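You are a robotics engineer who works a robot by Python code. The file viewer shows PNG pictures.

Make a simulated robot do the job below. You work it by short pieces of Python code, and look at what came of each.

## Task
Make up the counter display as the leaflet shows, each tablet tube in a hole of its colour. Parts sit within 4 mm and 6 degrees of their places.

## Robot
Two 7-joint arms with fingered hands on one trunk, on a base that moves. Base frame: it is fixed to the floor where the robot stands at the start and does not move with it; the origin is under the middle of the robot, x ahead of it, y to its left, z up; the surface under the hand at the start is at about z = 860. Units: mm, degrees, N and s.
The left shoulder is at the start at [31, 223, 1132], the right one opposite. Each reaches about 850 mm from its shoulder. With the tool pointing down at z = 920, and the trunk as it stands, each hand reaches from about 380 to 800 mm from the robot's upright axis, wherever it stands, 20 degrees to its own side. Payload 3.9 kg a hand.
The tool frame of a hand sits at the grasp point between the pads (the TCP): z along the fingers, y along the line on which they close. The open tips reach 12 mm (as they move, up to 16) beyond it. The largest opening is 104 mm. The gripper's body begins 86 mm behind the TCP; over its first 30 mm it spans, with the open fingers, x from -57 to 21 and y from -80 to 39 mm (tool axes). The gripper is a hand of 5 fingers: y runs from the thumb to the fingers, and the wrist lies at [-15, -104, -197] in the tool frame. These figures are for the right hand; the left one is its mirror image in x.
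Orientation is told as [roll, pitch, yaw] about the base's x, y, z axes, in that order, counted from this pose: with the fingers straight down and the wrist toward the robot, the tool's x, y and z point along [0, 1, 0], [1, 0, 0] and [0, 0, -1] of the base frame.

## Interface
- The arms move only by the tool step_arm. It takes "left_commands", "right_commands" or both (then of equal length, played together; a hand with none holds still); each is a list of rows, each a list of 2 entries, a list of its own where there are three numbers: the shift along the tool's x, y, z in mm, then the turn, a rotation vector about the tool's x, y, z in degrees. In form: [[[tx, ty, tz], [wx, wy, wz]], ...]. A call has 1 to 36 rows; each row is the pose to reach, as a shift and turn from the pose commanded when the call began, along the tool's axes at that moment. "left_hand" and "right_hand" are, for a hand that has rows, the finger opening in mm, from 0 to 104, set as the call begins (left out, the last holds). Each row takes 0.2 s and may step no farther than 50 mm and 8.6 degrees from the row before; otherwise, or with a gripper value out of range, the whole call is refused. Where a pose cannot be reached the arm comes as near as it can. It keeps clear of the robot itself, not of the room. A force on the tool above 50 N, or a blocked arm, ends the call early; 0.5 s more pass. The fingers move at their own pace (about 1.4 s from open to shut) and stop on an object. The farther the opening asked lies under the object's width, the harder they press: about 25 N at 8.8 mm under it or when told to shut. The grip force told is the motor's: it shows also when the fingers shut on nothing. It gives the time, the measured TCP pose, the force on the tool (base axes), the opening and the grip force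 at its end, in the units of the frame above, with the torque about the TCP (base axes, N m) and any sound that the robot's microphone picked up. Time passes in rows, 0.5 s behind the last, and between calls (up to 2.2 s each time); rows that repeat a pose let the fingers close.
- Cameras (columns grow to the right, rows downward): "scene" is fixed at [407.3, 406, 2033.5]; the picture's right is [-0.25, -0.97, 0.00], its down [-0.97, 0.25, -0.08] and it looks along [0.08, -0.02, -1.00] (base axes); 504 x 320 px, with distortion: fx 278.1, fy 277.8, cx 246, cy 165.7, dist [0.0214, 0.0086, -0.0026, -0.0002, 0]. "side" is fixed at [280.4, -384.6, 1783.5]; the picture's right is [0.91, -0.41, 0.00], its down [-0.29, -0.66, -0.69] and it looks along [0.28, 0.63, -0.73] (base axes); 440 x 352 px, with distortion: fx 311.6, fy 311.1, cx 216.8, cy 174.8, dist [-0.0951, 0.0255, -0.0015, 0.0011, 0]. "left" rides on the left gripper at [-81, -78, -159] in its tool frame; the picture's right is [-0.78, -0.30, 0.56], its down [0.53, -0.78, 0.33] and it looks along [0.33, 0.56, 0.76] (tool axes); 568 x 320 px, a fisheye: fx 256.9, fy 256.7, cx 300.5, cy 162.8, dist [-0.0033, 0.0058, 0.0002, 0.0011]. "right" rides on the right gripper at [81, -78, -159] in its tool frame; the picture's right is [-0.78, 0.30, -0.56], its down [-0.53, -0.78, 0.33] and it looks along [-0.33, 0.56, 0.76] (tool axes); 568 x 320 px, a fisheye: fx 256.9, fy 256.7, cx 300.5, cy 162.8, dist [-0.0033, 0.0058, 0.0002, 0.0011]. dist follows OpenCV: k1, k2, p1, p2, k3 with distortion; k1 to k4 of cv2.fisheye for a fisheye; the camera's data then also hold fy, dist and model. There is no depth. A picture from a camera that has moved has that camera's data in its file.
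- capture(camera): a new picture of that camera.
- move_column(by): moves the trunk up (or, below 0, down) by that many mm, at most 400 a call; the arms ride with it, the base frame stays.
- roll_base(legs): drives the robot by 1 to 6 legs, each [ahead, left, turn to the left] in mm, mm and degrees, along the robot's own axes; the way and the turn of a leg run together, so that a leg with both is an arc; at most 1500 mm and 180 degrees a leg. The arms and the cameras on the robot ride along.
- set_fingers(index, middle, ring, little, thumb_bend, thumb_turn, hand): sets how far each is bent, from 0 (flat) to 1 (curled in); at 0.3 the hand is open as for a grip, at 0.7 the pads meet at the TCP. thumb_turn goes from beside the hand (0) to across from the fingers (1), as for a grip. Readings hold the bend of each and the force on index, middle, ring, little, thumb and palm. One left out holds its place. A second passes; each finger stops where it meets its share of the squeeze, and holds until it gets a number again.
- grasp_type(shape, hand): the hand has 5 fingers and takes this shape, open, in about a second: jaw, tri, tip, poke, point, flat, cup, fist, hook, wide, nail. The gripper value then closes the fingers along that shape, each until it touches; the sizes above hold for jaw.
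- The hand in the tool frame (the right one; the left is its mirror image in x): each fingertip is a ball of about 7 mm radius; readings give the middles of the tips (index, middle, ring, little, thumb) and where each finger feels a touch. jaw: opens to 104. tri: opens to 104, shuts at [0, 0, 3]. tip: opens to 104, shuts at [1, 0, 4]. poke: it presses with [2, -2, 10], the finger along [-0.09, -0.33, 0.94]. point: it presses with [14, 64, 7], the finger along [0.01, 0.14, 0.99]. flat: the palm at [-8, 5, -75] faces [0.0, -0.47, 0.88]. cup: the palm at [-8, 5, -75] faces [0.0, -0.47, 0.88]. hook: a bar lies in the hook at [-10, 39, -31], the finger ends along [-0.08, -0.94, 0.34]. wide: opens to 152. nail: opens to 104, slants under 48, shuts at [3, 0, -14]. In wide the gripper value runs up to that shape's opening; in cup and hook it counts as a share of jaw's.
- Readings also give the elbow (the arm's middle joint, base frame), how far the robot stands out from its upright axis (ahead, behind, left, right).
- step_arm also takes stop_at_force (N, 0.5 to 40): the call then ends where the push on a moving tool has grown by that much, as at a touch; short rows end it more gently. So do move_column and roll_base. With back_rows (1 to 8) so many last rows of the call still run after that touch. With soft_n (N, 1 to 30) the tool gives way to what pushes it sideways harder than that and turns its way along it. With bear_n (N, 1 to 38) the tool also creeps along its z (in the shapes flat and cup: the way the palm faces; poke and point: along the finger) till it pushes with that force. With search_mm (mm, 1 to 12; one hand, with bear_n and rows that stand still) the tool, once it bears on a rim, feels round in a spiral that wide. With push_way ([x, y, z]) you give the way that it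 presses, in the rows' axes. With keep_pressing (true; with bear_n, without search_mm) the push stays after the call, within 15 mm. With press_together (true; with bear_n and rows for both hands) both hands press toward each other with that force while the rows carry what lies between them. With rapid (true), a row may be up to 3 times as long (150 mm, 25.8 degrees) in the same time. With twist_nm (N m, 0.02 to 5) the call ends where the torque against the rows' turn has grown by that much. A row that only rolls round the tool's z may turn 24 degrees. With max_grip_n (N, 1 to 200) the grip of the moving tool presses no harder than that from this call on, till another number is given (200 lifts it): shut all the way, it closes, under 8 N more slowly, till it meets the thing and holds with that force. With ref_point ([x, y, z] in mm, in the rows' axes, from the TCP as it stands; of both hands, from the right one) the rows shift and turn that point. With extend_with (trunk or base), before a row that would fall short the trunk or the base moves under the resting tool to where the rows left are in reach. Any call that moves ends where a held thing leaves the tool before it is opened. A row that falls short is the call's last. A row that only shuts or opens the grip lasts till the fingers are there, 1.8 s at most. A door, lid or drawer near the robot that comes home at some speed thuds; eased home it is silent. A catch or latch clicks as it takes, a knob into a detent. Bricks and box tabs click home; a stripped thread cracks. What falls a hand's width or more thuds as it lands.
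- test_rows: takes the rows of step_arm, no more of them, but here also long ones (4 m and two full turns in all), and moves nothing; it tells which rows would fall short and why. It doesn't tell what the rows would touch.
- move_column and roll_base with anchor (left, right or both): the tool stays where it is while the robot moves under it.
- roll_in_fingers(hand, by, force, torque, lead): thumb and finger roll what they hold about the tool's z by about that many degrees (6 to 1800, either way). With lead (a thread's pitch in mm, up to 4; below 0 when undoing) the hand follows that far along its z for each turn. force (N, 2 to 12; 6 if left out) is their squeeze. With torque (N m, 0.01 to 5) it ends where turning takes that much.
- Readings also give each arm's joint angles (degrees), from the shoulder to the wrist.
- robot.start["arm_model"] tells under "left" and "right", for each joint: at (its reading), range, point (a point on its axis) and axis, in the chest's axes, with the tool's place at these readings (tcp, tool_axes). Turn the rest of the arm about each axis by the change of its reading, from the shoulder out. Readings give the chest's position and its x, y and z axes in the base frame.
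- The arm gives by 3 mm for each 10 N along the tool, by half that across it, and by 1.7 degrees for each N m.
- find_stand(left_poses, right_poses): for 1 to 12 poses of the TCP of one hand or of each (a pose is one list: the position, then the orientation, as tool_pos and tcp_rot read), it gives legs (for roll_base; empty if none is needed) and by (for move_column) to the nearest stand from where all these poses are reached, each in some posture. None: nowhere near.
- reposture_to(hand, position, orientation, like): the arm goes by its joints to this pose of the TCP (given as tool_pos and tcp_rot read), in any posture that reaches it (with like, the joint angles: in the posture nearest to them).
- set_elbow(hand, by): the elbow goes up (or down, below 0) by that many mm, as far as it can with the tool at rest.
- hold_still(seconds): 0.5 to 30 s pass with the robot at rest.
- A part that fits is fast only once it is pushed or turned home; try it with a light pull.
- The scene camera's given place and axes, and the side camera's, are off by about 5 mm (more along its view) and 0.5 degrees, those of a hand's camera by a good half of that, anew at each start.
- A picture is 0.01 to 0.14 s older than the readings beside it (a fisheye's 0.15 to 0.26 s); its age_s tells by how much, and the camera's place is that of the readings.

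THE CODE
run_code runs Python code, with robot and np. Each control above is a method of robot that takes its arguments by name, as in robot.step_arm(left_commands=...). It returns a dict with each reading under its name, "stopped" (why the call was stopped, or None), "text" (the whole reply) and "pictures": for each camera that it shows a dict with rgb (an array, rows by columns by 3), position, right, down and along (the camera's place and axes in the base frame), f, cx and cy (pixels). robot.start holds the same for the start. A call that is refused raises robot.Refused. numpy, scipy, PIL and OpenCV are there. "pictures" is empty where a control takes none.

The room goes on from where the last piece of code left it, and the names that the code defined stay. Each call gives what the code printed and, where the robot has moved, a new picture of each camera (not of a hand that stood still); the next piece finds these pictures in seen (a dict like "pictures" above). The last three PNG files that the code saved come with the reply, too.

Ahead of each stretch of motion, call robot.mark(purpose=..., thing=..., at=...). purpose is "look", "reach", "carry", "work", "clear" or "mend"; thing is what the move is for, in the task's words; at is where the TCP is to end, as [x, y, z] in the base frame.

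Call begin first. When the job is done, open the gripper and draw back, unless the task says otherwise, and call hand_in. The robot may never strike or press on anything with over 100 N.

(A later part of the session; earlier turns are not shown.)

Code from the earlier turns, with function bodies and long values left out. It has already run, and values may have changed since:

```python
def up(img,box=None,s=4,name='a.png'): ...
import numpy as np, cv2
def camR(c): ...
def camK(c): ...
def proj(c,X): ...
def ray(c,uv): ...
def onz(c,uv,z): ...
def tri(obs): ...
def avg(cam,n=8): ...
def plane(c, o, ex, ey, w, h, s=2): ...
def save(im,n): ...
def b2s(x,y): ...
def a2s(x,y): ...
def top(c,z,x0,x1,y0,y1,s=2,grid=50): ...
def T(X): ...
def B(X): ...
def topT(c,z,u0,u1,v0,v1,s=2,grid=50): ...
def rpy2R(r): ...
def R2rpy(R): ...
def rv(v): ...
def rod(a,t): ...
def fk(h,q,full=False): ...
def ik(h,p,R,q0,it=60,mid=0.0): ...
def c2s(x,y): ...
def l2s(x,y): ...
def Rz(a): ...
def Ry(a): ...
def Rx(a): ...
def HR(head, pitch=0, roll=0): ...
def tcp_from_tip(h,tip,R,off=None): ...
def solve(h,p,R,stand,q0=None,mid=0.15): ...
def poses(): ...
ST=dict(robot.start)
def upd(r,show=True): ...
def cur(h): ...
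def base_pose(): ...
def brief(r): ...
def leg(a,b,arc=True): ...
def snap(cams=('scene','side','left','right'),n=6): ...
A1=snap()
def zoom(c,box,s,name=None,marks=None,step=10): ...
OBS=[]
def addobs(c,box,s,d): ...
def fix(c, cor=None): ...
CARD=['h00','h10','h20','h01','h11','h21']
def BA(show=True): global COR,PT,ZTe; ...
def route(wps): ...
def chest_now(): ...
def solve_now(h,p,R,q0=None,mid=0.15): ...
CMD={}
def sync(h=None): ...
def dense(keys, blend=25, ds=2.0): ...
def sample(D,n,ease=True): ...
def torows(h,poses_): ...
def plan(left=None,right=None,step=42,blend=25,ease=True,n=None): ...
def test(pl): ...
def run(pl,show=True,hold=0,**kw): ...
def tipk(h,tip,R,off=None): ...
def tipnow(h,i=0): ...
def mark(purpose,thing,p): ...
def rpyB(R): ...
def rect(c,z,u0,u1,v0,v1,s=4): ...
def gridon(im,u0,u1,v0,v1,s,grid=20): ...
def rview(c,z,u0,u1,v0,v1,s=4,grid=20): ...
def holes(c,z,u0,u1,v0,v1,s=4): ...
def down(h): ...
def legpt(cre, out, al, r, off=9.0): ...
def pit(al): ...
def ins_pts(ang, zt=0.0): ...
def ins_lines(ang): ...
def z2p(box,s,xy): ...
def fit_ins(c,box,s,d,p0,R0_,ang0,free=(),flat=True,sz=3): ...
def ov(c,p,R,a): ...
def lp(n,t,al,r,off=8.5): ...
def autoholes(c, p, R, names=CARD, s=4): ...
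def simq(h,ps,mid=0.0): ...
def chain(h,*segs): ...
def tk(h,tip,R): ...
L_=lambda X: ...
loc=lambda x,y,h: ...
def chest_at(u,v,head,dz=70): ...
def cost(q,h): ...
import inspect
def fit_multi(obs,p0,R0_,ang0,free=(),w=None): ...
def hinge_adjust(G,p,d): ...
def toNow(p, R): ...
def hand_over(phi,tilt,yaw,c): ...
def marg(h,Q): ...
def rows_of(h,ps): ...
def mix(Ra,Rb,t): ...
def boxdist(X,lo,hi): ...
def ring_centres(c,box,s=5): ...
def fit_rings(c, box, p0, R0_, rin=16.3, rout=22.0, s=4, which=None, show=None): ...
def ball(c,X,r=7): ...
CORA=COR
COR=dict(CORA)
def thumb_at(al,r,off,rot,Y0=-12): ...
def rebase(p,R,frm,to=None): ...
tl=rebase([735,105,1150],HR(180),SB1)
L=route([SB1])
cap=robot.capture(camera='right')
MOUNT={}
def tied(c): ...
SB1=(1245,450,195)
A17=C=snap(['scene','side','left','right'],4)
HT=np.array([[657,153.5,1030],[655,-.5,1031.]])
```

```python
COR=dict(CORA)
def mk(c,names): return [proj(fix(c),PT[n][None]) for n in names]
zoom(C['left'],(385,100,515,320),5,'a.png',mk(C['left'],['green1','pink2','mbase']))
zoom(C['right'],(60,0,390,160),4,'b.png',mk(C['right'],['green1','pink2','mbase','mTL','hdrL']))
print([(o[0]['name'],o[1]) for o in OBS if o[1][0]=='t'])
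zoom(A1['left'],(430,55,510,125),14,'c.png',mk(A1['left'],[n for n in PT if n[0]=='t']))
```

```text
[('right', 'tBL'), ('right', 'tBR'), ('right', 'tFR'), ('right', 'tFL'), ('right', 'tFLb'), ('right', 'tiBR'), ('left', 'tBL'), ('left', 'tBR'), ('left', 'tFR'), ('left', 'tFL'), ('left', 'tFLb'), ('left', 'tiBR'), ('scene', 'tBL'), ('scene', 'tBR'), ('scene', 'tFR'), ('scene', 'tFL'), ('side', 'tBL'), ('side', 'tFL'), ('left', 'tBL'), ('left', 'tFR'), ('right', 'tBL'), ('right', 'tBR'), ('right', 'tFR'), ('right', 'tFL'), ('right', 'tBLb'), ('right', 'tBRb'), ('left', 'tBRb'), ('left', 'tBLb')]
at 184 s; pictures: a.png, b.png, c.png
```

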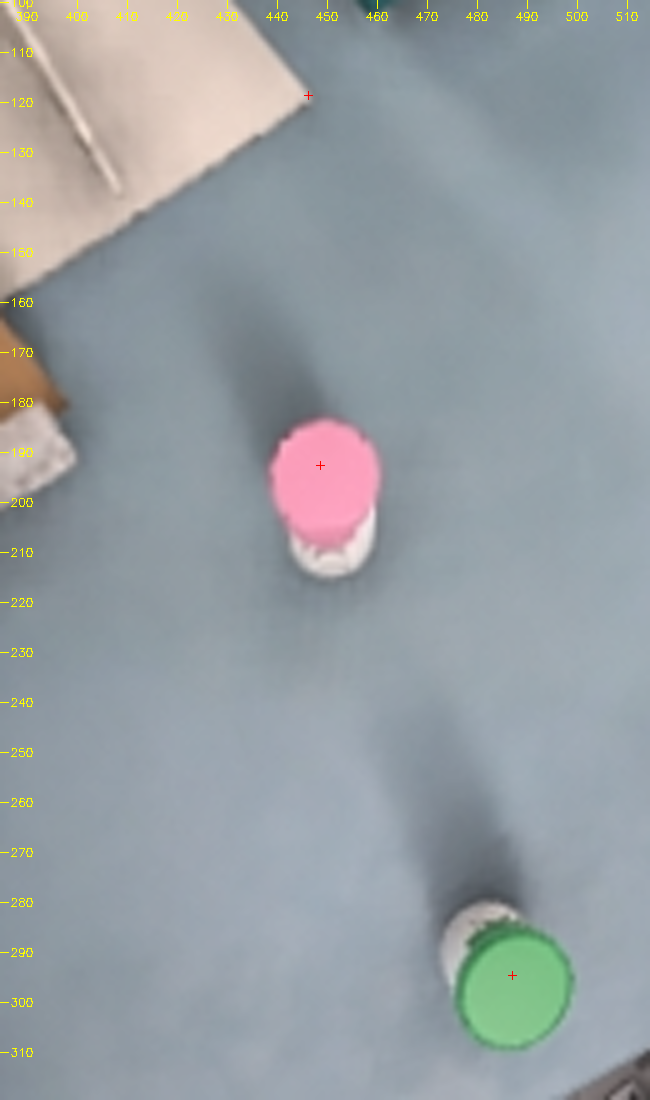

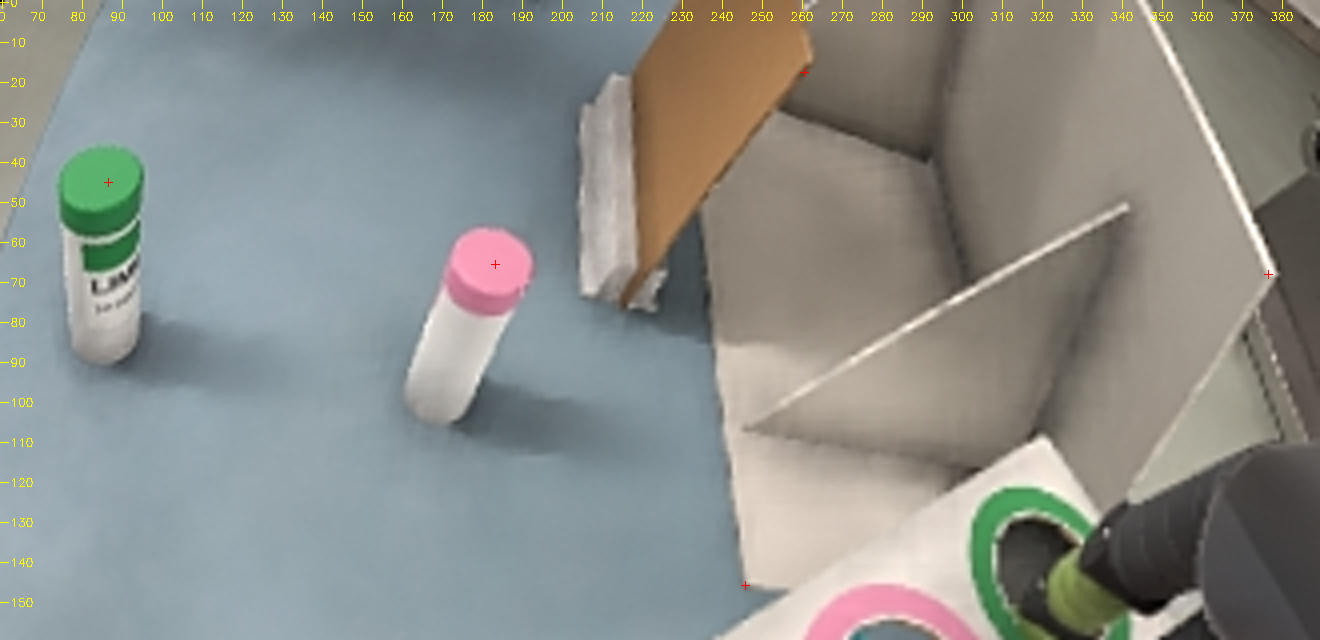

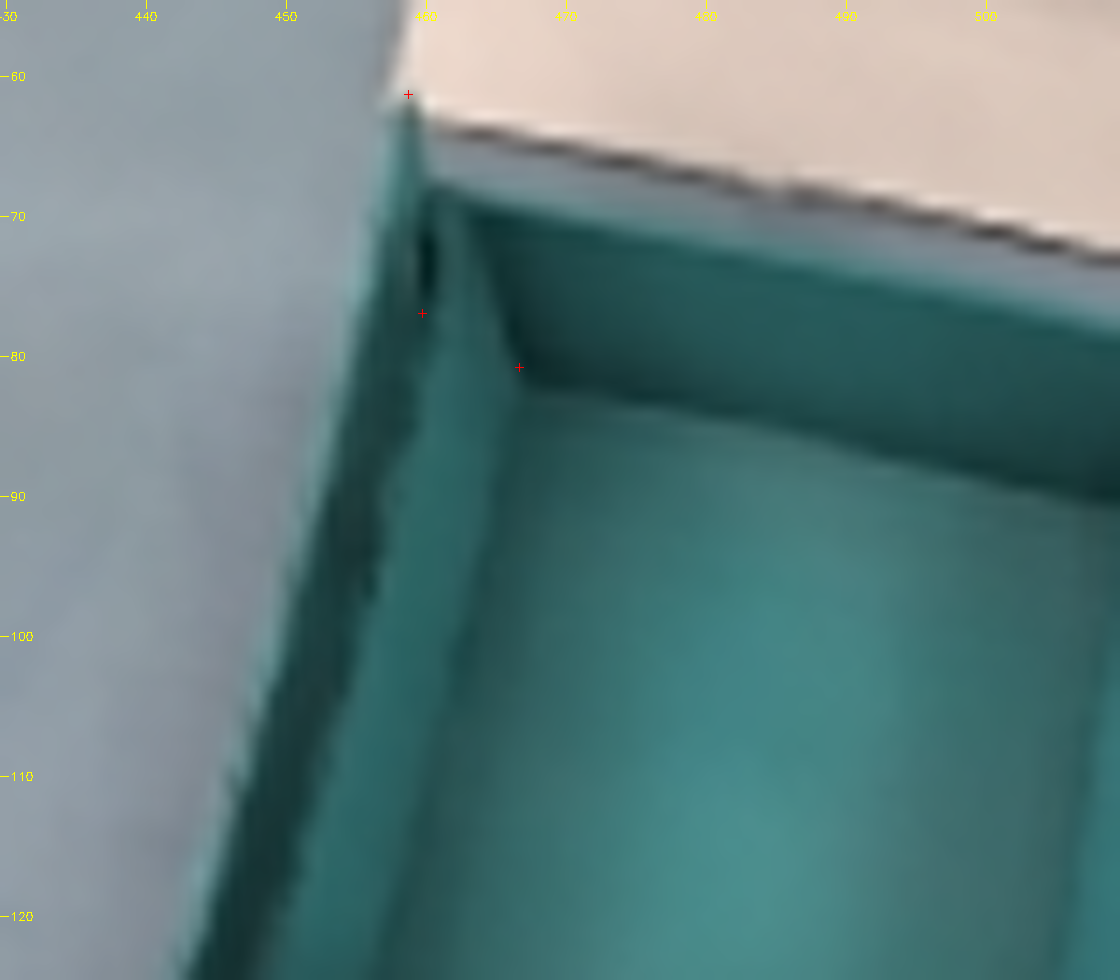

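```python
addobs(C['left'],(385,100),5,dict(pink2=(326,473),green1=(515,990),mbase=(313,102)))
addobs(C['left'],(260,130),7,dict(hdrL=(742,85),hdrR=(104,494),hdrLb=(970,357)))
addobs(C['left'],(405,0),9,dict(tBR=(468,765),tBRb=(490,928),tFR=(105,463),tFL=(652,110)))
addobs(C['right'],(60,0),4,dict(green1=(101,178),pink2=(490,262),mbase=(745,588),mTL=(1275,274)))
addobs(C['right'],(190,0),10,dict(hdrL=(728,148),hdrLb=(256,768)))
src=inspect.getsource(BA).replace('[.4,.4,.4,.07,.07,.07]','[.9,.9,.9,.15,.15,.15]');exec(src)
BA()
print({k:v.round(1).tolist() for k,v in PT.items() if k[0] in 'thgpo' and k not in CARD})
for c in(C['left'],tied(C['left'])):
    print([onz(fix(c),z2p((260,130),7,xy),PT['hdrL'][2])[0].round(1) for xy in((742,85),(104,494))])
```

```text
{'scene': [-2.36, -1.37, 1.78, -0.09, 0.02, -0.29], 'side': [1.02, -8.23, 5.54, 0.03, 0.17, -0.21], 'left': [1.85, 0.84, -1.81, -0.0, -0.09, 0.06], 'right': [-1.05, 2.17, 1.78, -0.13, 0.26, 0.02]} table z 862.7
rms px [('right', 0.39), ('left', 0.28), ('scene', 0.24), ('scene', 0.24), ('side', 0.28), ('left', 0.62), ('right', 0.41), ('left', 0.16), ('left', 0.25), ('right', 0.29)]
{'green1': [899.9, 194.9, 952.0], 'green2': [543.1, -186.1, 953.3], 'hdrL': [657.0, 152.6, 1034.4], 'hdrLb': [662.2, 152.8, 868.2], 'hdrR': [655.8, -0.0, 1033.9], 'orange1': [727.2, 509.1, 952.4], 'orange2': [368.6, 300.8, 951.3], 'pink1': [817.7, 545.1, 953.1], 'pink2': [751.8, 211.8, 952.0], 'tBL': [597.3, 521.9, 919.2], 'tBLb': [597.5, 522.8, 862.7], 'tBR': [595.5, 337.0, 920.8], 'tBRb': [597.2, 337.0, 862.7], 'tFL': [462.1, 522.4, 900.1], 'tFLb': [460.0, 522.8, 862.8], 'tFR': [459.9, 335.8, 898.2], 'tiBR': [579.0, 345.0, 862.8]}
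[array([ 656.4,  151.8, 1034.4]), array([ 655. ,   -2. , 1034.4])]
[array([ 656.7,  152.9, 1034.4]), array([ 655.5,   -0.9, 1034.4])]
at 184 s; pictures: none, as the robot has not moved
```

```python
COR2=dict(COR)
sync('left')
Rg=HR(179.5,1.8)
pg=np.array([657.0,76.3,1013.]);print(Rg[:,2])
pl=plan(left=[(pg-Rg[:,2]*62,Rg),(pg,Rg)],step=26,blend=18)
test(pl)
mark('reach','header',pg)
r=run(pl)
print(ST['left_fingertips'])
C=snap(['left','right'],2)
zoom(C['left'],(200,20,500,300),4,'a.png',step=20);zoom(C['right'],(190,0,330,100),7,'b.png')
```

```text
[ 0.03 -0.   -1.  ]
10 rows: every row is in reach
left fingertips at the last pose, as now bent (base frame): [[571.0, 285.0, 1006.0], [577.0, 268.0, 1007.0], [608.0, 262.0, 1066.0], [612.0, 252.0, 1072.0], [617.0, 291.0, 1008.0]]
t=186.2 stopped=None base=[1241.4  447.9 -164.6]
left p=[ 654.    73.1 1009.1] hpr=[179.5   2.1  -0.2] F=[-0.2 -0.3  0.2] w=31.7 ff=[0.0, 0.0, 0.0, 0.0, 0.0, 0.1] q=[ 75.  28. -54.  63.  57. -73.  11.]
right p=[ 705.5  442.  1090.3] hpr=[-125.5   -2.5   -3.3] F=[ 0.1 -0.3  0.3] w=78.3 ff=[5.9, 0.0, 0.1, 0.0, 5.9, 0.1] q=[ 124.   43. -120.  103.   96.  -42.   20.]
right_touch: [[0.8, 42.6, -1.4], -, -, -, [0.0, -38.8, -3.6]]
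left joints allow a turn about the tool's z of: [40.0, -90.0]
[[-8.9, 22.2, 3.8], [9.2, 21.9, 2.6], [25.1, -6.6, -55.8], [35.9, -8.3, -62.1], [-0.1, -22.8, 2.6]]
at 186 s; pictures: scene, left, side, a.png, b.png
```

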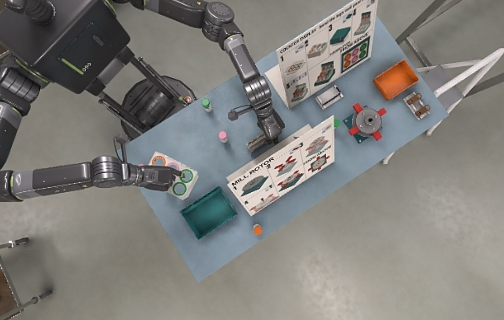

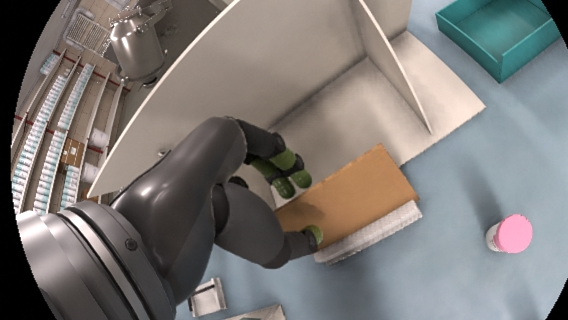

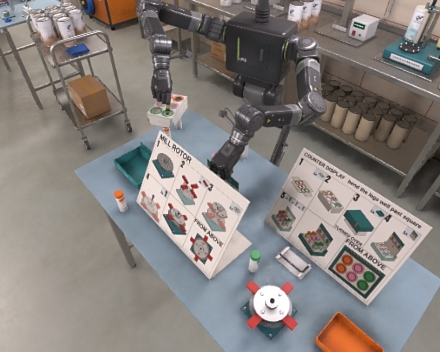

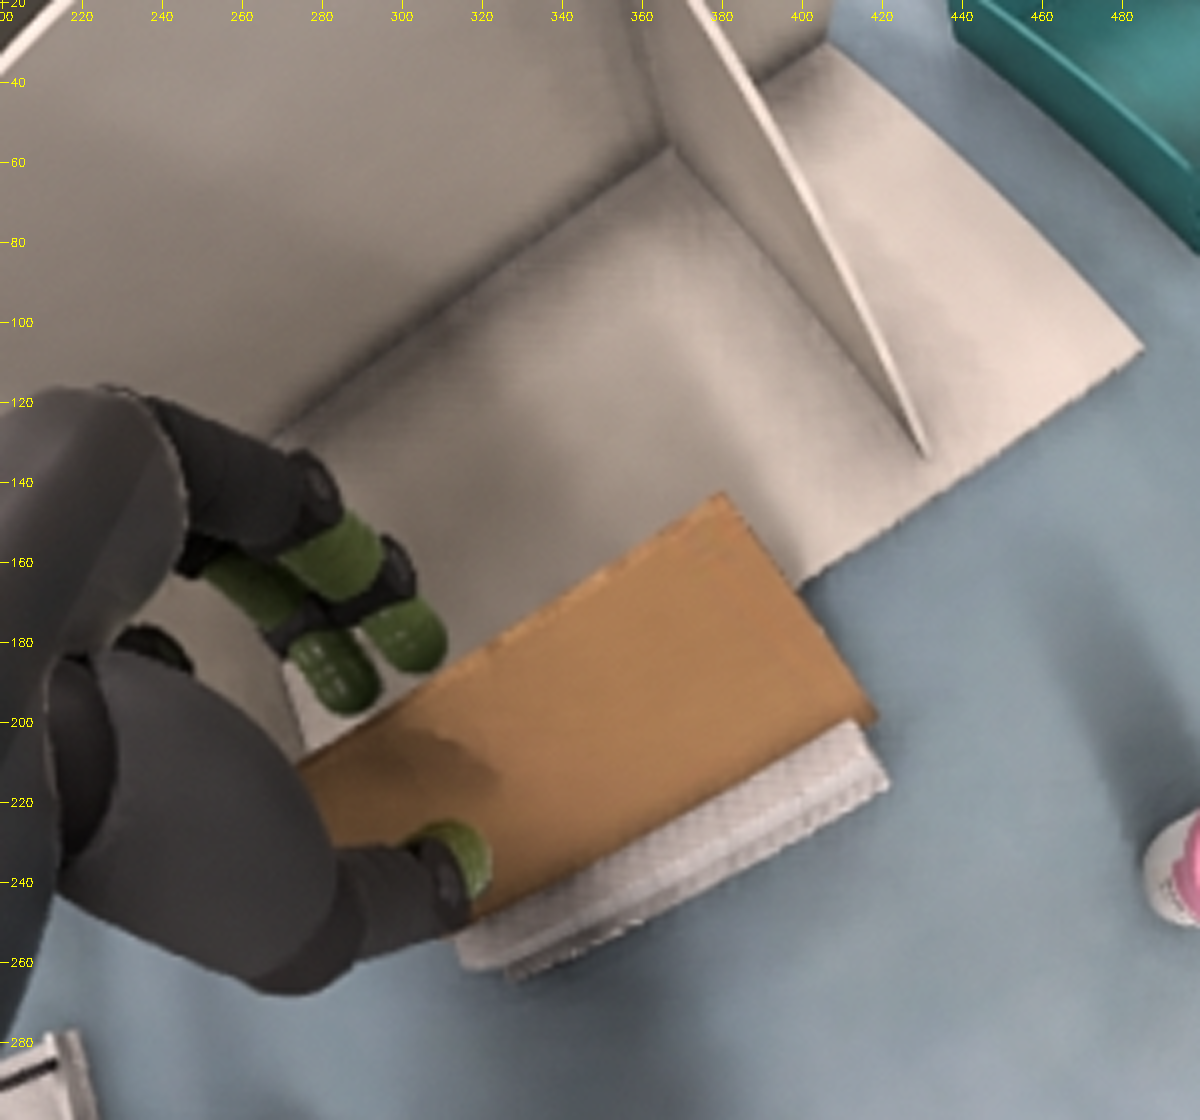

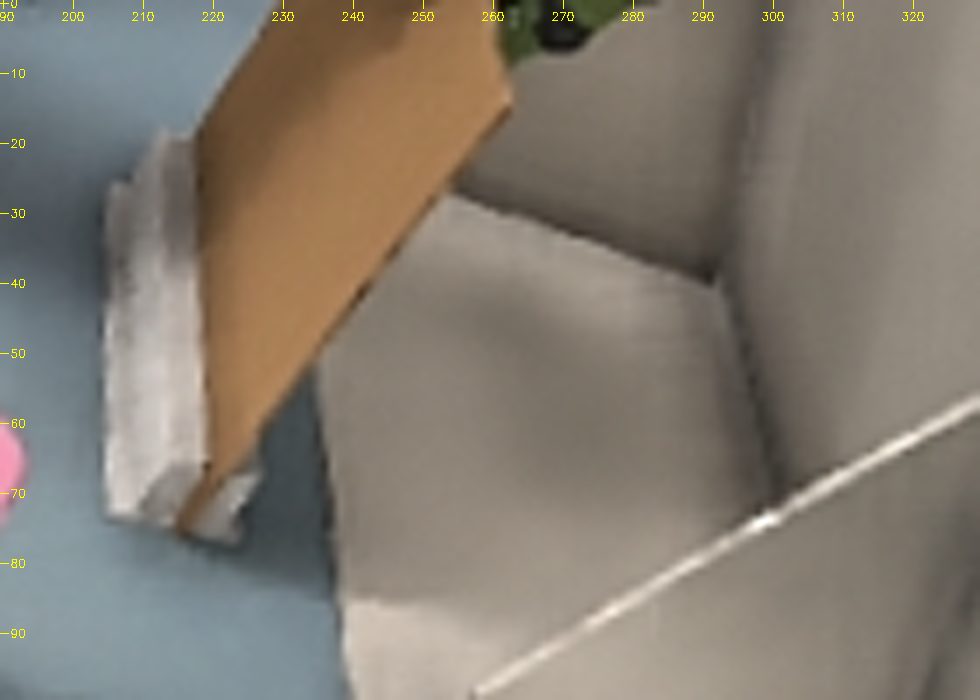

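```python
pL,RL=cur('left');cf=fix(tied(C['left']))
for xy in((720,492),(300,764)):
    X=onz(cf,z2p((200,20),4,xy),1033.5)[0];print(X.round(1),((X-pL)@RL).round(1))
X=onz(cf,z2p((200,20),4,(878,718)),867.5)[0];print(X.round(1),((X-pL)@RL).round(1))
addobs(C['left'],(200,20),4,dict(hdrL=(720,492),hdrLb=(878,718),mbase=(1145,347)))
A18=C
```

```text
[ 656.9  149.8 1033.5] [-76.8  -3.2 -24. ]
[ 657.    66.1 1033.5] [  7.   -4.  -24.3]
[661.3 149.6 867.5] [-76.1  -1.5 142. ]
at 186 s; pictures: none, as the robot has not moved
```

```python
p0,Rr=CMD['left']
pg=p0+Rr@np.array([0,-3.,0])
r=run({'left':[(pg,Rr)]*3},left_hand=0,max_grip_n=20)
if min(ST['left_finger forces'][i] for i in(0,1,4))>2:
    upv=-Rr[:,2]
    P_=[(pg+upv*d,Rr) for d in(3,9,18,30,45)]
    CM=CMD['left'];CMD['left']=P_[-1]
    tgt=np.array([690,100,1160.])
    P_+=plan(left=[(pg+upv*80,Rr),(tgt,HR(179.5,0))],step=24,ease=False)['left'];CMD['left']=CM
    mark('carry','header',tgt)
    r=run({'left':P_},hold=1)
A19=C=snap(['left','right','scene','side'],3)
zoom(C['left'],(200,20,500,300),4,'a.png',step=20);up(C['right'],(0,0,400,200),3,'b.png');zoom(C['side'],(170,70,290,210),7,'c.png')
```

```text
t=187.2 stopped=None base=[1241.4  447.9 -164.6]
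left p=[ 658.1   73.5 1010.2] hpr=[179.5   2.1  -0.2] F=[-0.1 -1.1 -0.4] w=13.2 ff=[0.0, 0.0, 0.0, 0.1, 0.0, 0.0] q=[ 75.  28. -54.  63.  57. -73.  11.]
right p=[ 705.6  441.9 1090.2] hpr=[-125.5   -2.5   -3.3] F=[-0.6  0.3 -1. ] w=78.3 ff=[5.9, 0.0, 0.0, 0.1, 5.9, 0.0] q=[ 124.   43. -120.  103.   96.  -42.   20.]
left_mean force: [0.18, 0.32, 0.27]
right_mean force: [-0.16, 0.11, -0.01]
right_touch: [[0.6, 44.0, -1.5], -, -, -, [0.0, -38.8, -4.1]]
left joints allow a turn about the tool's z of: [50.0, -90.0]
at 188 s; pictures: scene, left, side, a.png, b.png, c.png
```

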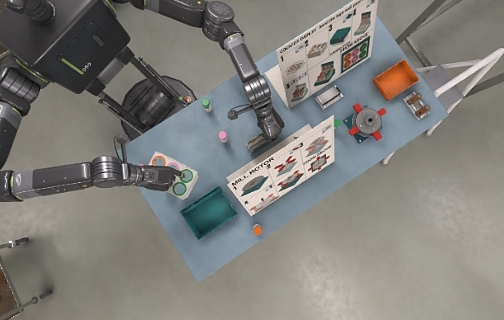

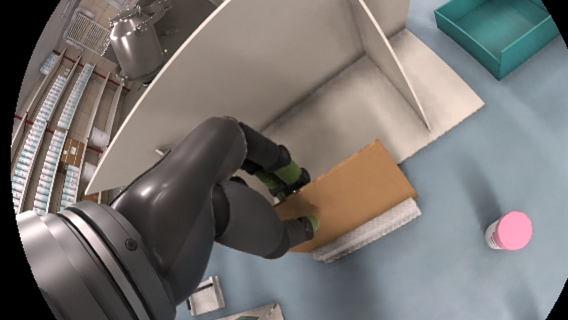

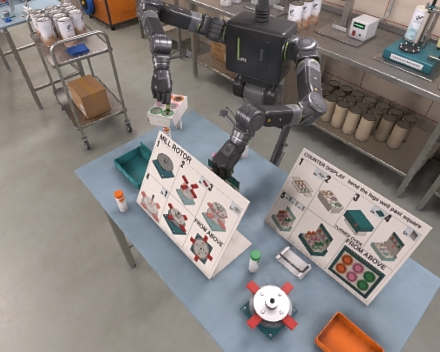

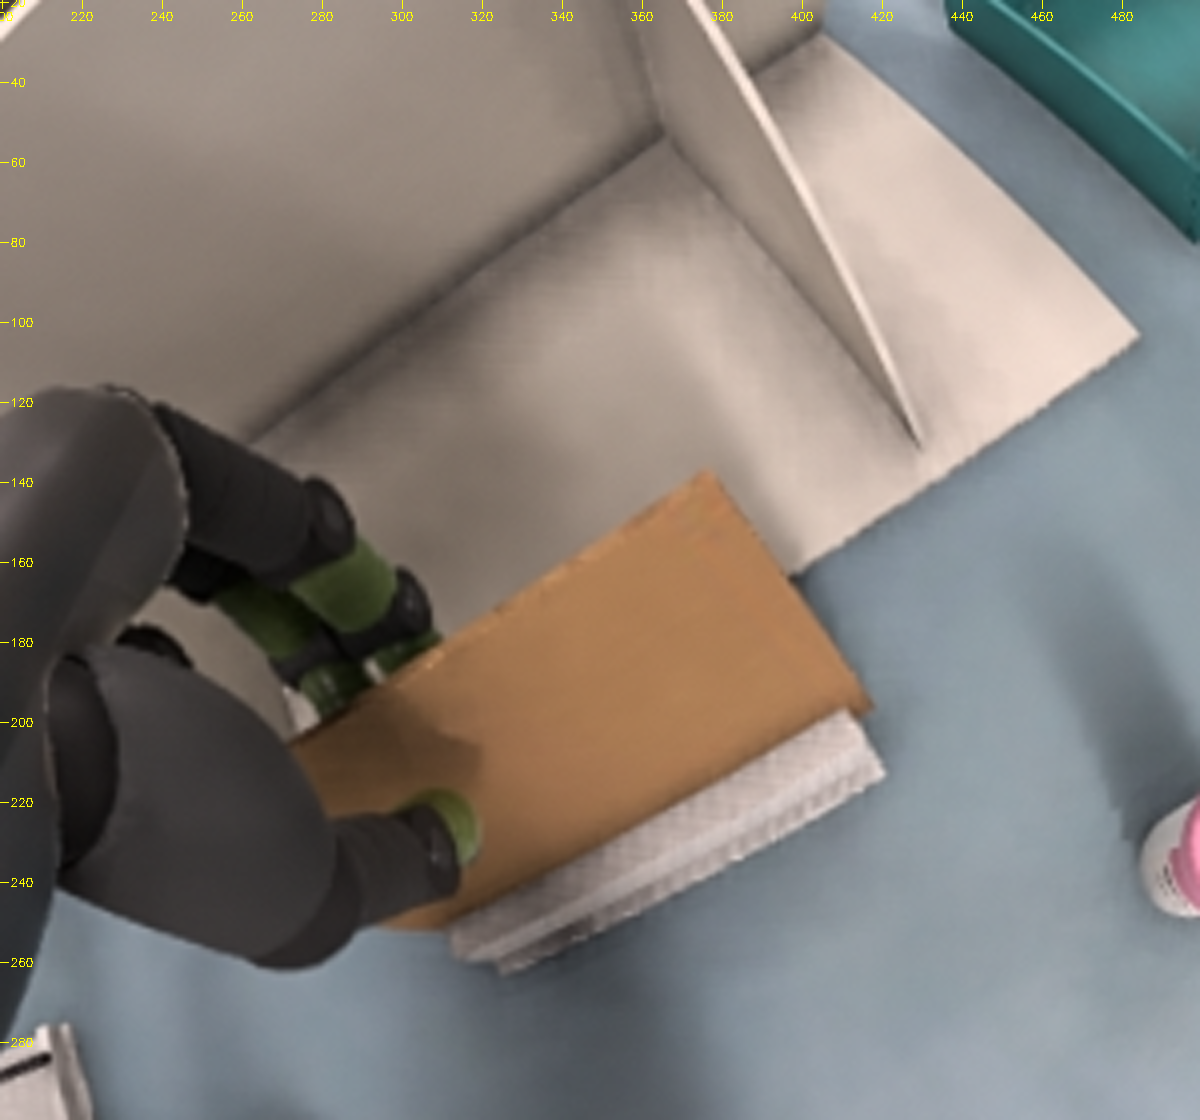

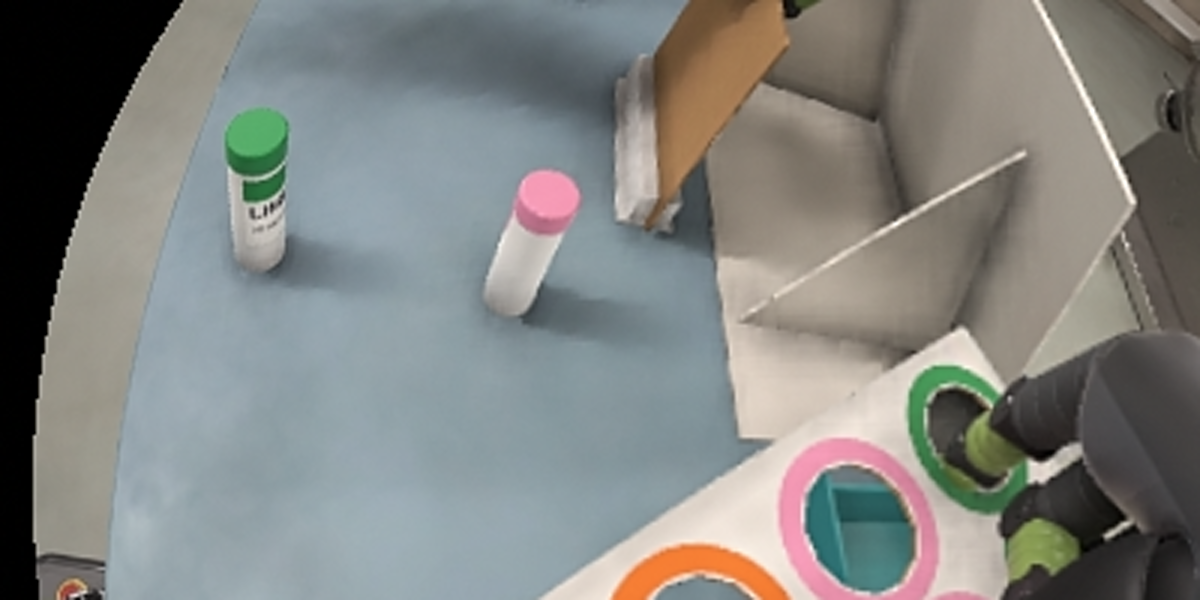

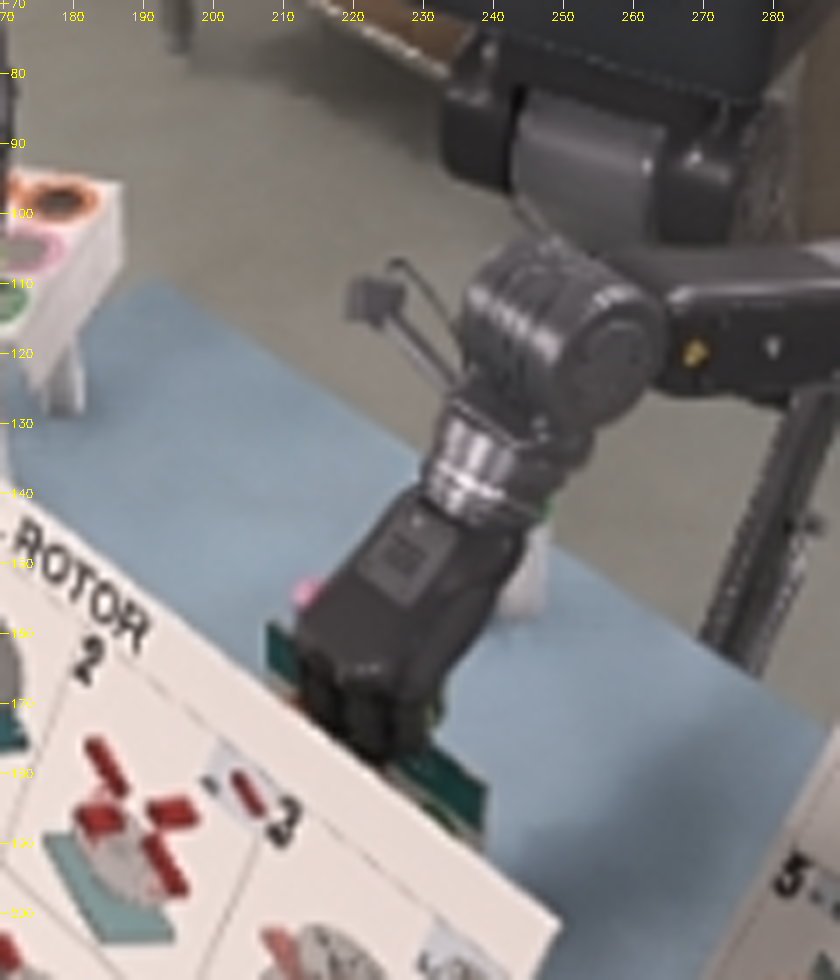

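```python
r=upd(robot.hold_still(seconds=1.0))
if min(ST['left_finger forces'][i] for i in(0,1,4))>2:
    upv=-Rr[:,2]
    P_=[(pg+upv*d,Rr) for d in(3,9,18,30,45)]
    CM=CMD['left'];CMD['left']=P_[-1]
    tgt=np.array([690,100,1160.])
    P_+=plan(left=[(pg+upv*80,Rr),(tgt,HR(179.5,0))],step=24,ease=False)['left'];CMD['left']=CM
    mark('carry','header',tgt)
    r=run({'left':P_},hold=1)
A19=C=snap(['left','right','scene','side'],3)
zoom(C['left'],(200,20,500,300),4,'a.png',step=20);up(C['right'],(0,0,400,200),3,'b.png');zoom(C['side'],(170,70,290,210),7,'c.png')
```

```text
t=188.6 stopped=None base=[1241.4  447.9 -164.6]
left p=[ 658.2   73.7 1010. ] hpr=[179.5   2.   -0.2] F=[-0.1  0.3 -0.1] w=0.1 ff=[9.1, 8.2, 0.0, 0.0, 16.9, 0.0] q=[ 75.  28. -54.  64.  57. -73.  11.]
right p=[ 705.6  441.9 1090.2] hpr=[-125.5   -2.5   -3.3] F=[-0.4 -0.3  0. ] w=78.3 ff=[5.9, 0.0, 0.1, 0.0, 5.9, 0.0] q=[ 124.   43. -120.  103.   96.  -42.   20.]
left_mean force: [-0.21, 0.08, 0.28]
left_touch: [[-7.6, -0.7, 4.4], [7.6, -1.0, 3.4], -, -, [0.3, -2.6, 1.7]]
right_mean force: [0.12, 0.22, 0.22]
right_touch: [[1.0, 42.9, -2.3], -, -, -, [-0.2, -38.9, -4.1]]
t=191.4 stopped=None base=[1241.4  447.9 -164.6]
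left p=[ 688.7   96.2 1156.9] hpr=[179.7   0.4  -0.2] F=[-0.  -0.4 -1. ] w=0.1 ff=[8.8, 8.4, 0.0, 0.1, 17.2, 0.1] q=[ 88.  29. -52.  71.  62. -87.  17.]
right p=[ 705.   441.7 1088.9] hpr=[-125.4   -2.4   -3.4] F=[ 0.8 -0.5  0.5] w=78.3 ff=[5.8, 0.1, 0.0, 0.0, 5.9, 0.0] q=[ 124.   43. -120.  103.   96.  -42.   20.]
left_touch: [[-6.3, -0.7, 2.7], [7.6, -0.4, 3.4], -, -, [0.2, -3.0, 2.7]]
right_touch: [[1.7, 42.9, -2.0], -, -, -, [-0.3, -38.3, -4.2]]
left joints allow a turn about the tool's z of: [60.0, -100.0]
at 191 s; pictures: scene, left, side, a.png, b.png, c.png
```

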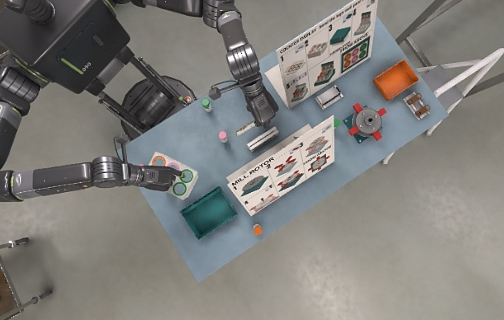

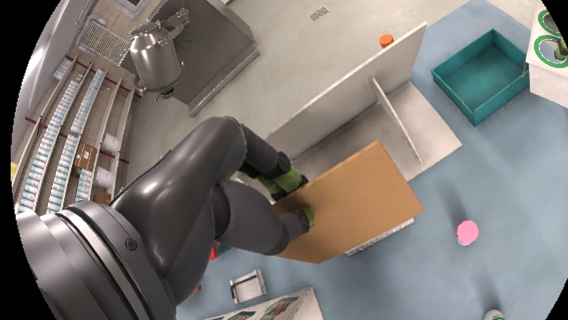

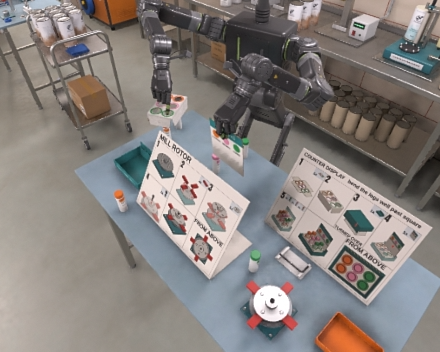

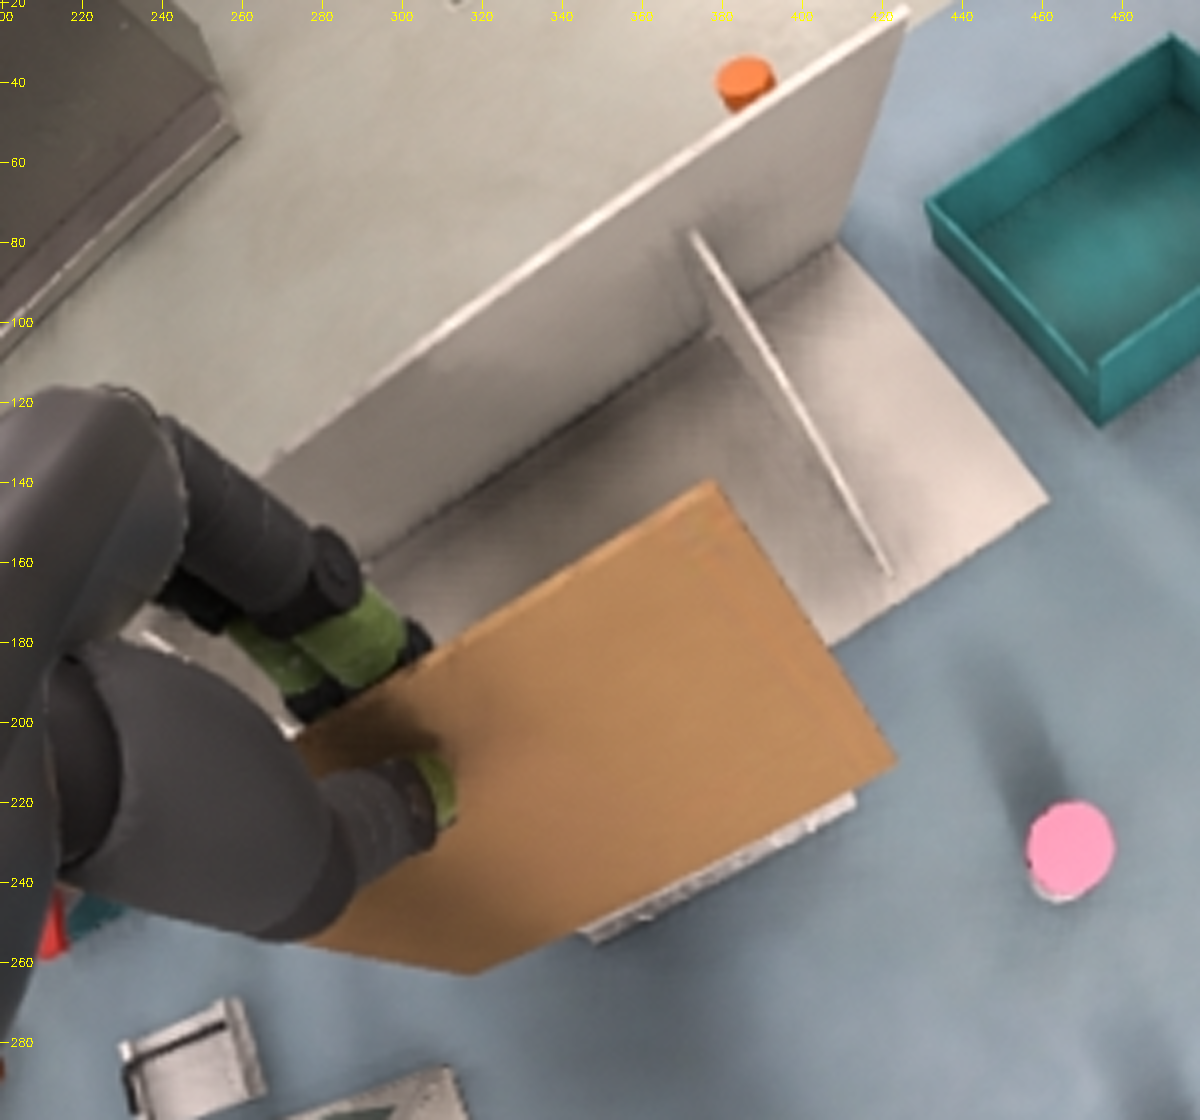

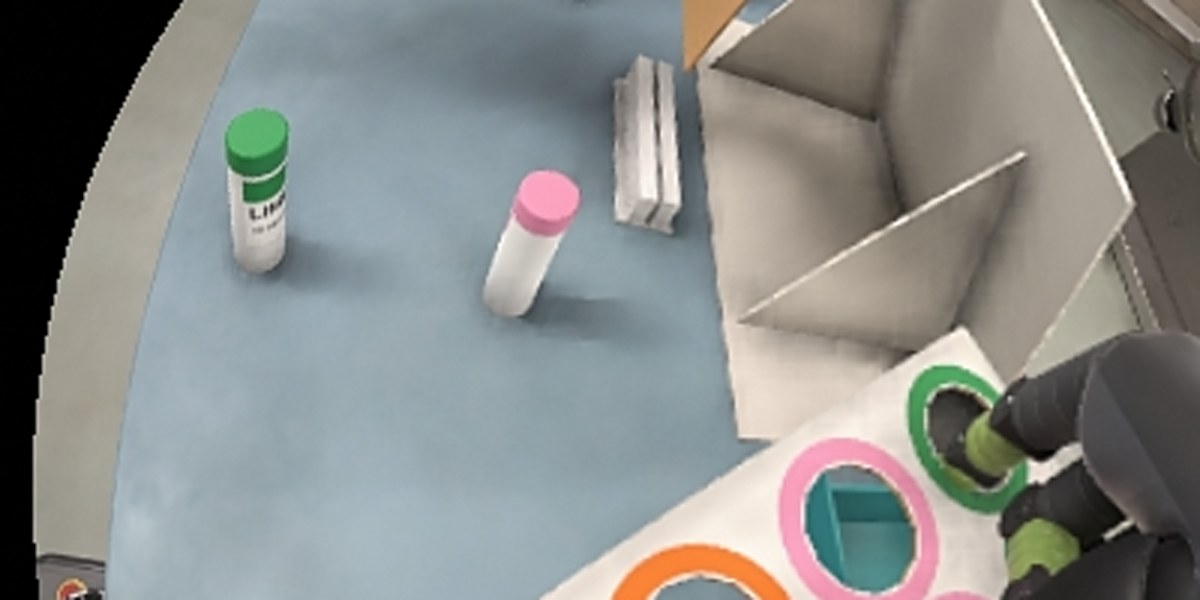

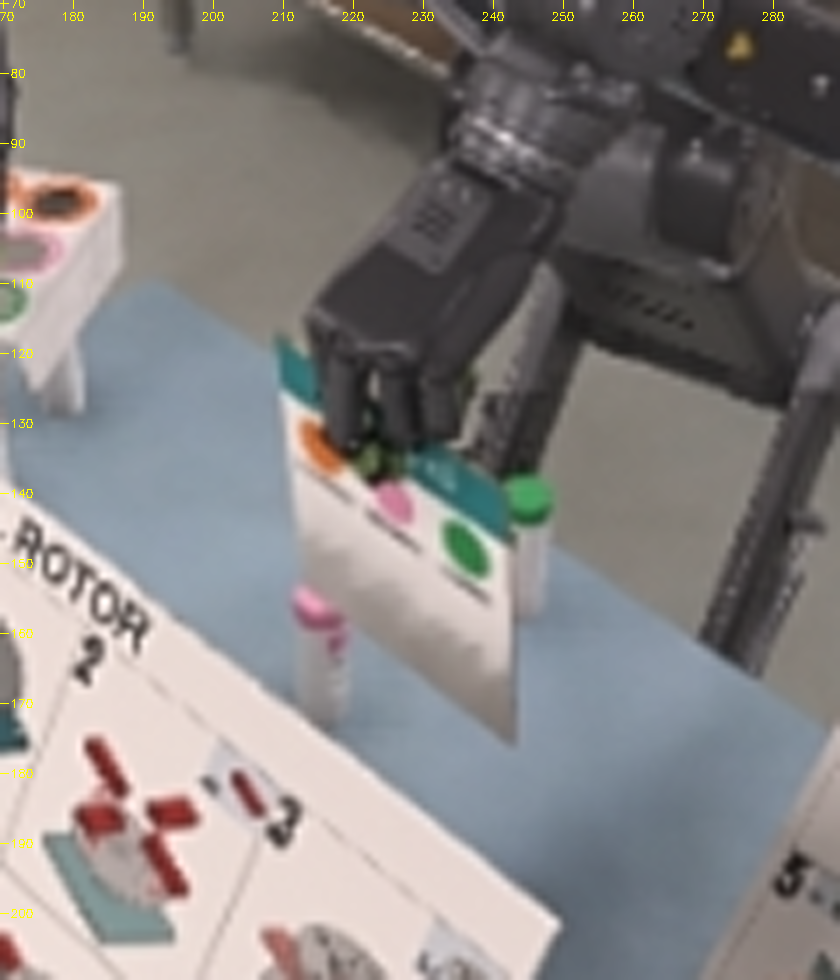

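```python
def ext(h,p,R,stand):
    q,e,er,m,pts=solve(h,np.array(p,float),R,stand,q0=[70,45,-50,80,65,-70,15])
    return q,e+er,m
tasks=[('right',[521,429,900],HR(295)),('right',[817,545,946],HR(280)),('right',[546,429,948],HR(272)),('right',[546,481,948],HR(272)),('right',[367,301,946],HR(260,-10)),
('left',[591,429,1010],HR(180)),('left',[591,429,1080],HR(180)),('left',[900,195,946],HR(265,-10)),('left',[751,212,946],HR(255,-10)),('left',[498,377,990],HR(240,-10)),('left',[498,377,948],HR(240,-10)),('left',[727,509,946],HR(245))]
out=[]
for u in(700,750,800,850):
  for hd in(245,255,265):
    for dz in(70,0):
        rs=[ext(h,p,R,(u,895,hd,dz)) for h,p,R in tasks]
        sc_=[round(min(m,q[3]-15)-10*e) for q,e,m in rs];out.append((min(sc_),u,hd,dz,sc_))
out.sort(key=lambda x:-x[0])
for o in out[:14]: print(o)
```

```text
(16, 800, 255, 70, [47, 19, 38, 26, 53, 34, 33, 50, 45, 16, 16, 18])
(16, 800, 255, 0, [44, 22, 36, 25, 54, 33, 32, 44, 45, 16, 17, 17])
(14, 700, 265, 70, [34, 14, 29, 18, 51, 37, 36, 56, 45, 22, 22, 14])
(14, 850, 245, 70, [53, 26, 46, 38, 26, 39, 39, 45, 45, 20, 19, 14])
(14, 850, 245, 0, [48, 26, 40, 37, 29, 39, 36, 39, 40, 20, 20, 14])
(13, 750, 265, 70, [36, 14, 29, 17, 56, 29, 28, 53, 38, 13, 13, 19])
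(13, 750, 265, 0, [33, 20, 27, 16, 49, 28, 26, 49, 39, 13, 14, 18])
(12, 700, 265, 0, [31, 19, 27, 17, 45, 36, 33, 51, 46, 22, 23, 12])
(12, 750, 255, 70, [45, 19, 37, 26, 56, 43, 39, 53, 51, 26, 25, 12])
(11, 800, 245, 70, [51, 21, 43, 35, 37, 44, 40, 49, 46, 29, 28, 11])
(10, 750, 255, 0, [42, 19, 33, 25, 51, 39, 34, 46, 45, 26, 26, 10])
(10, 800, 245, 0, [48, 20, 38, 34, 40, 40, 35, 42, 40, 29, 29, 10])
(6, 700, 255, 70, [44, 11, 34, 26, 53, 43, 38, 57, 53, 34, 34, 6])
(6, 850, 255, 0, [48, 20, 39, 28, 47, 24, 22, 42, 39, 6, 6, 19])
at 191 s; pictures: none, as the robot has not moved
```

```python
def sweep(legs,n=8):
    a=np.array(base_pose());out=[]
    for L_ in legs:
        for t in np.linspace(0,1,n+1)[1:]:
            th=np.radians(L_[2]*t);d=np.array(L_[:2])*t
            if abs(th)>1e-6: d=np.array([[np.sin(th),-(1-np.cos(th))],[1-np.cos(th),np.sin(th)]])/th@d
            out.append(np.r_[a[:2]+(Rz(a[2])@np.r_[d,0])[:2],a[2]+L_[2]*t])
        a=out[-1]
    return out
def tabledist(p): 
    return np.hypot(max(310-p[0],0,p[0]-963),max(-635-p[1],0,p[1]-626))
SA=(790,900,255)
L=route([(1255,680,205),(1110,885,232),SA]);print(L)
b0=base_pose()
for s_ in sweep(L,5):
    pl_,_=rebase(cur('left')[0],np.eye(3),b0,s_);pr_,_=rebase(cur('right')[0],np.eye(3),b0,s_)
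    print(s_.round(),round(tabledist(s_)),pl_.round(),pr_.round())
```

```text
[[-93.1, -213.3, 9.5], [-14.3, -253.0, 27.0], [130.2, -295.0, 23.0]]
[1247.  494. -163.] 284 [ 706.  124. 1157.] [ 711.  470. 1089.]
[1251.  540. -161.] 288 [ 723.  153. 1157.] [ 717.  499. 1089.]
[1254.  587. -159.] 291 [ 739.  182. 1157.] [ 721.  527. 1089.]
[1255.  633. -157.] 293 [ 754.  212. 1157.] [ 725.  556. 1089.]
[1255.  680. -155.] 297 [ 768.  242. 1157.] [ 727.  585. 1089.]
[1234.  726. -150.] 289 [ 791.  244. 1157.] [ 717.  582. 1089.]
[1209.  770. -144.] 285 [ 813.  248. 1157.] [ 708.  578. 1089.]
[1180.  811. -139.] 285 [ 834.  255. 1157.] [ 699.  573. 1089.]
[1147.  850. -133.] 290 [ 855.  263. 1157.] [ 691.  568. 1089.]
[1110.  885. -128.] 298 [ 875.  274. 1157.] [ 683.  561. 1089.]
[1047.  898. -123.] 285 [ 862.  270. 1157.] [ 647.  541. 1089.]
[ 983.  907. -119.] 281 [ 849.  265. 1157.] [ 613.  518. 1089.]
[ 919.  910. -114.] 284 [ 837.  260. 1157.] [ 581.  493. 1089.]
[ 854.  908. -110.] 282 [ 824.  253. 1157.] [ 551.  465. 1089.]
[ 790.  900. -105.] 274 [ 813.  246. 1157.] [ 524.  435. 1089.]
at 191 s; pictures: none, as the robot has not moved
```

```python
mark('carry','insert',[521,429,1089])
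r=upd(robot.roll_base(legs=L));sync()
A20=C=snap(['scene','side','left','right'],4)
up(C['left'],None,2,'a.png');up(C['right'],None,2,'b.png')
save(np.hstack([zoom(C['scene'],(130,110,290,280),4),zoom(C['side'],(70,80,230,250),4)]),'c.png')
```

```text
t=197.1 stopped=None base=[ 795.6  894.4 -104.4]
left p=[ 825.8  239.  1158. ] hpr=[-120.2    0.2   -0.1] F=[ 0.3 -0.4  0.4] w=0.1 ff=[7.8, 8.8, 0.0, 0.0, 16.5, 0.0] q=[ 88.  29. -52.  71.  62. -87.  17.]
right p=[ 536.2  425.8 1088.6] hpr=[-65.1  -2.5  -3.5] F=[ 0.5 -0.4 -0.1] w=77.6 ff=[5.9, 0.0, 0.0, 0.1, 5.8, 0.1] q=[ 124.   43. -120.  103.   96.  -42.   20.]
left_touch: [[-9.2, -0.6, 3.5], [9.2, -0.5, 2.5], -, -, [-0.2, -3.5, 1.9]]
right_touch: [[1.5, 43.3, -1.8], -, -, -, [-0.4, -37.7, -5.7]]
at 197 s; pictures: scene, right, left, side, a.png, b.png, c.png
```

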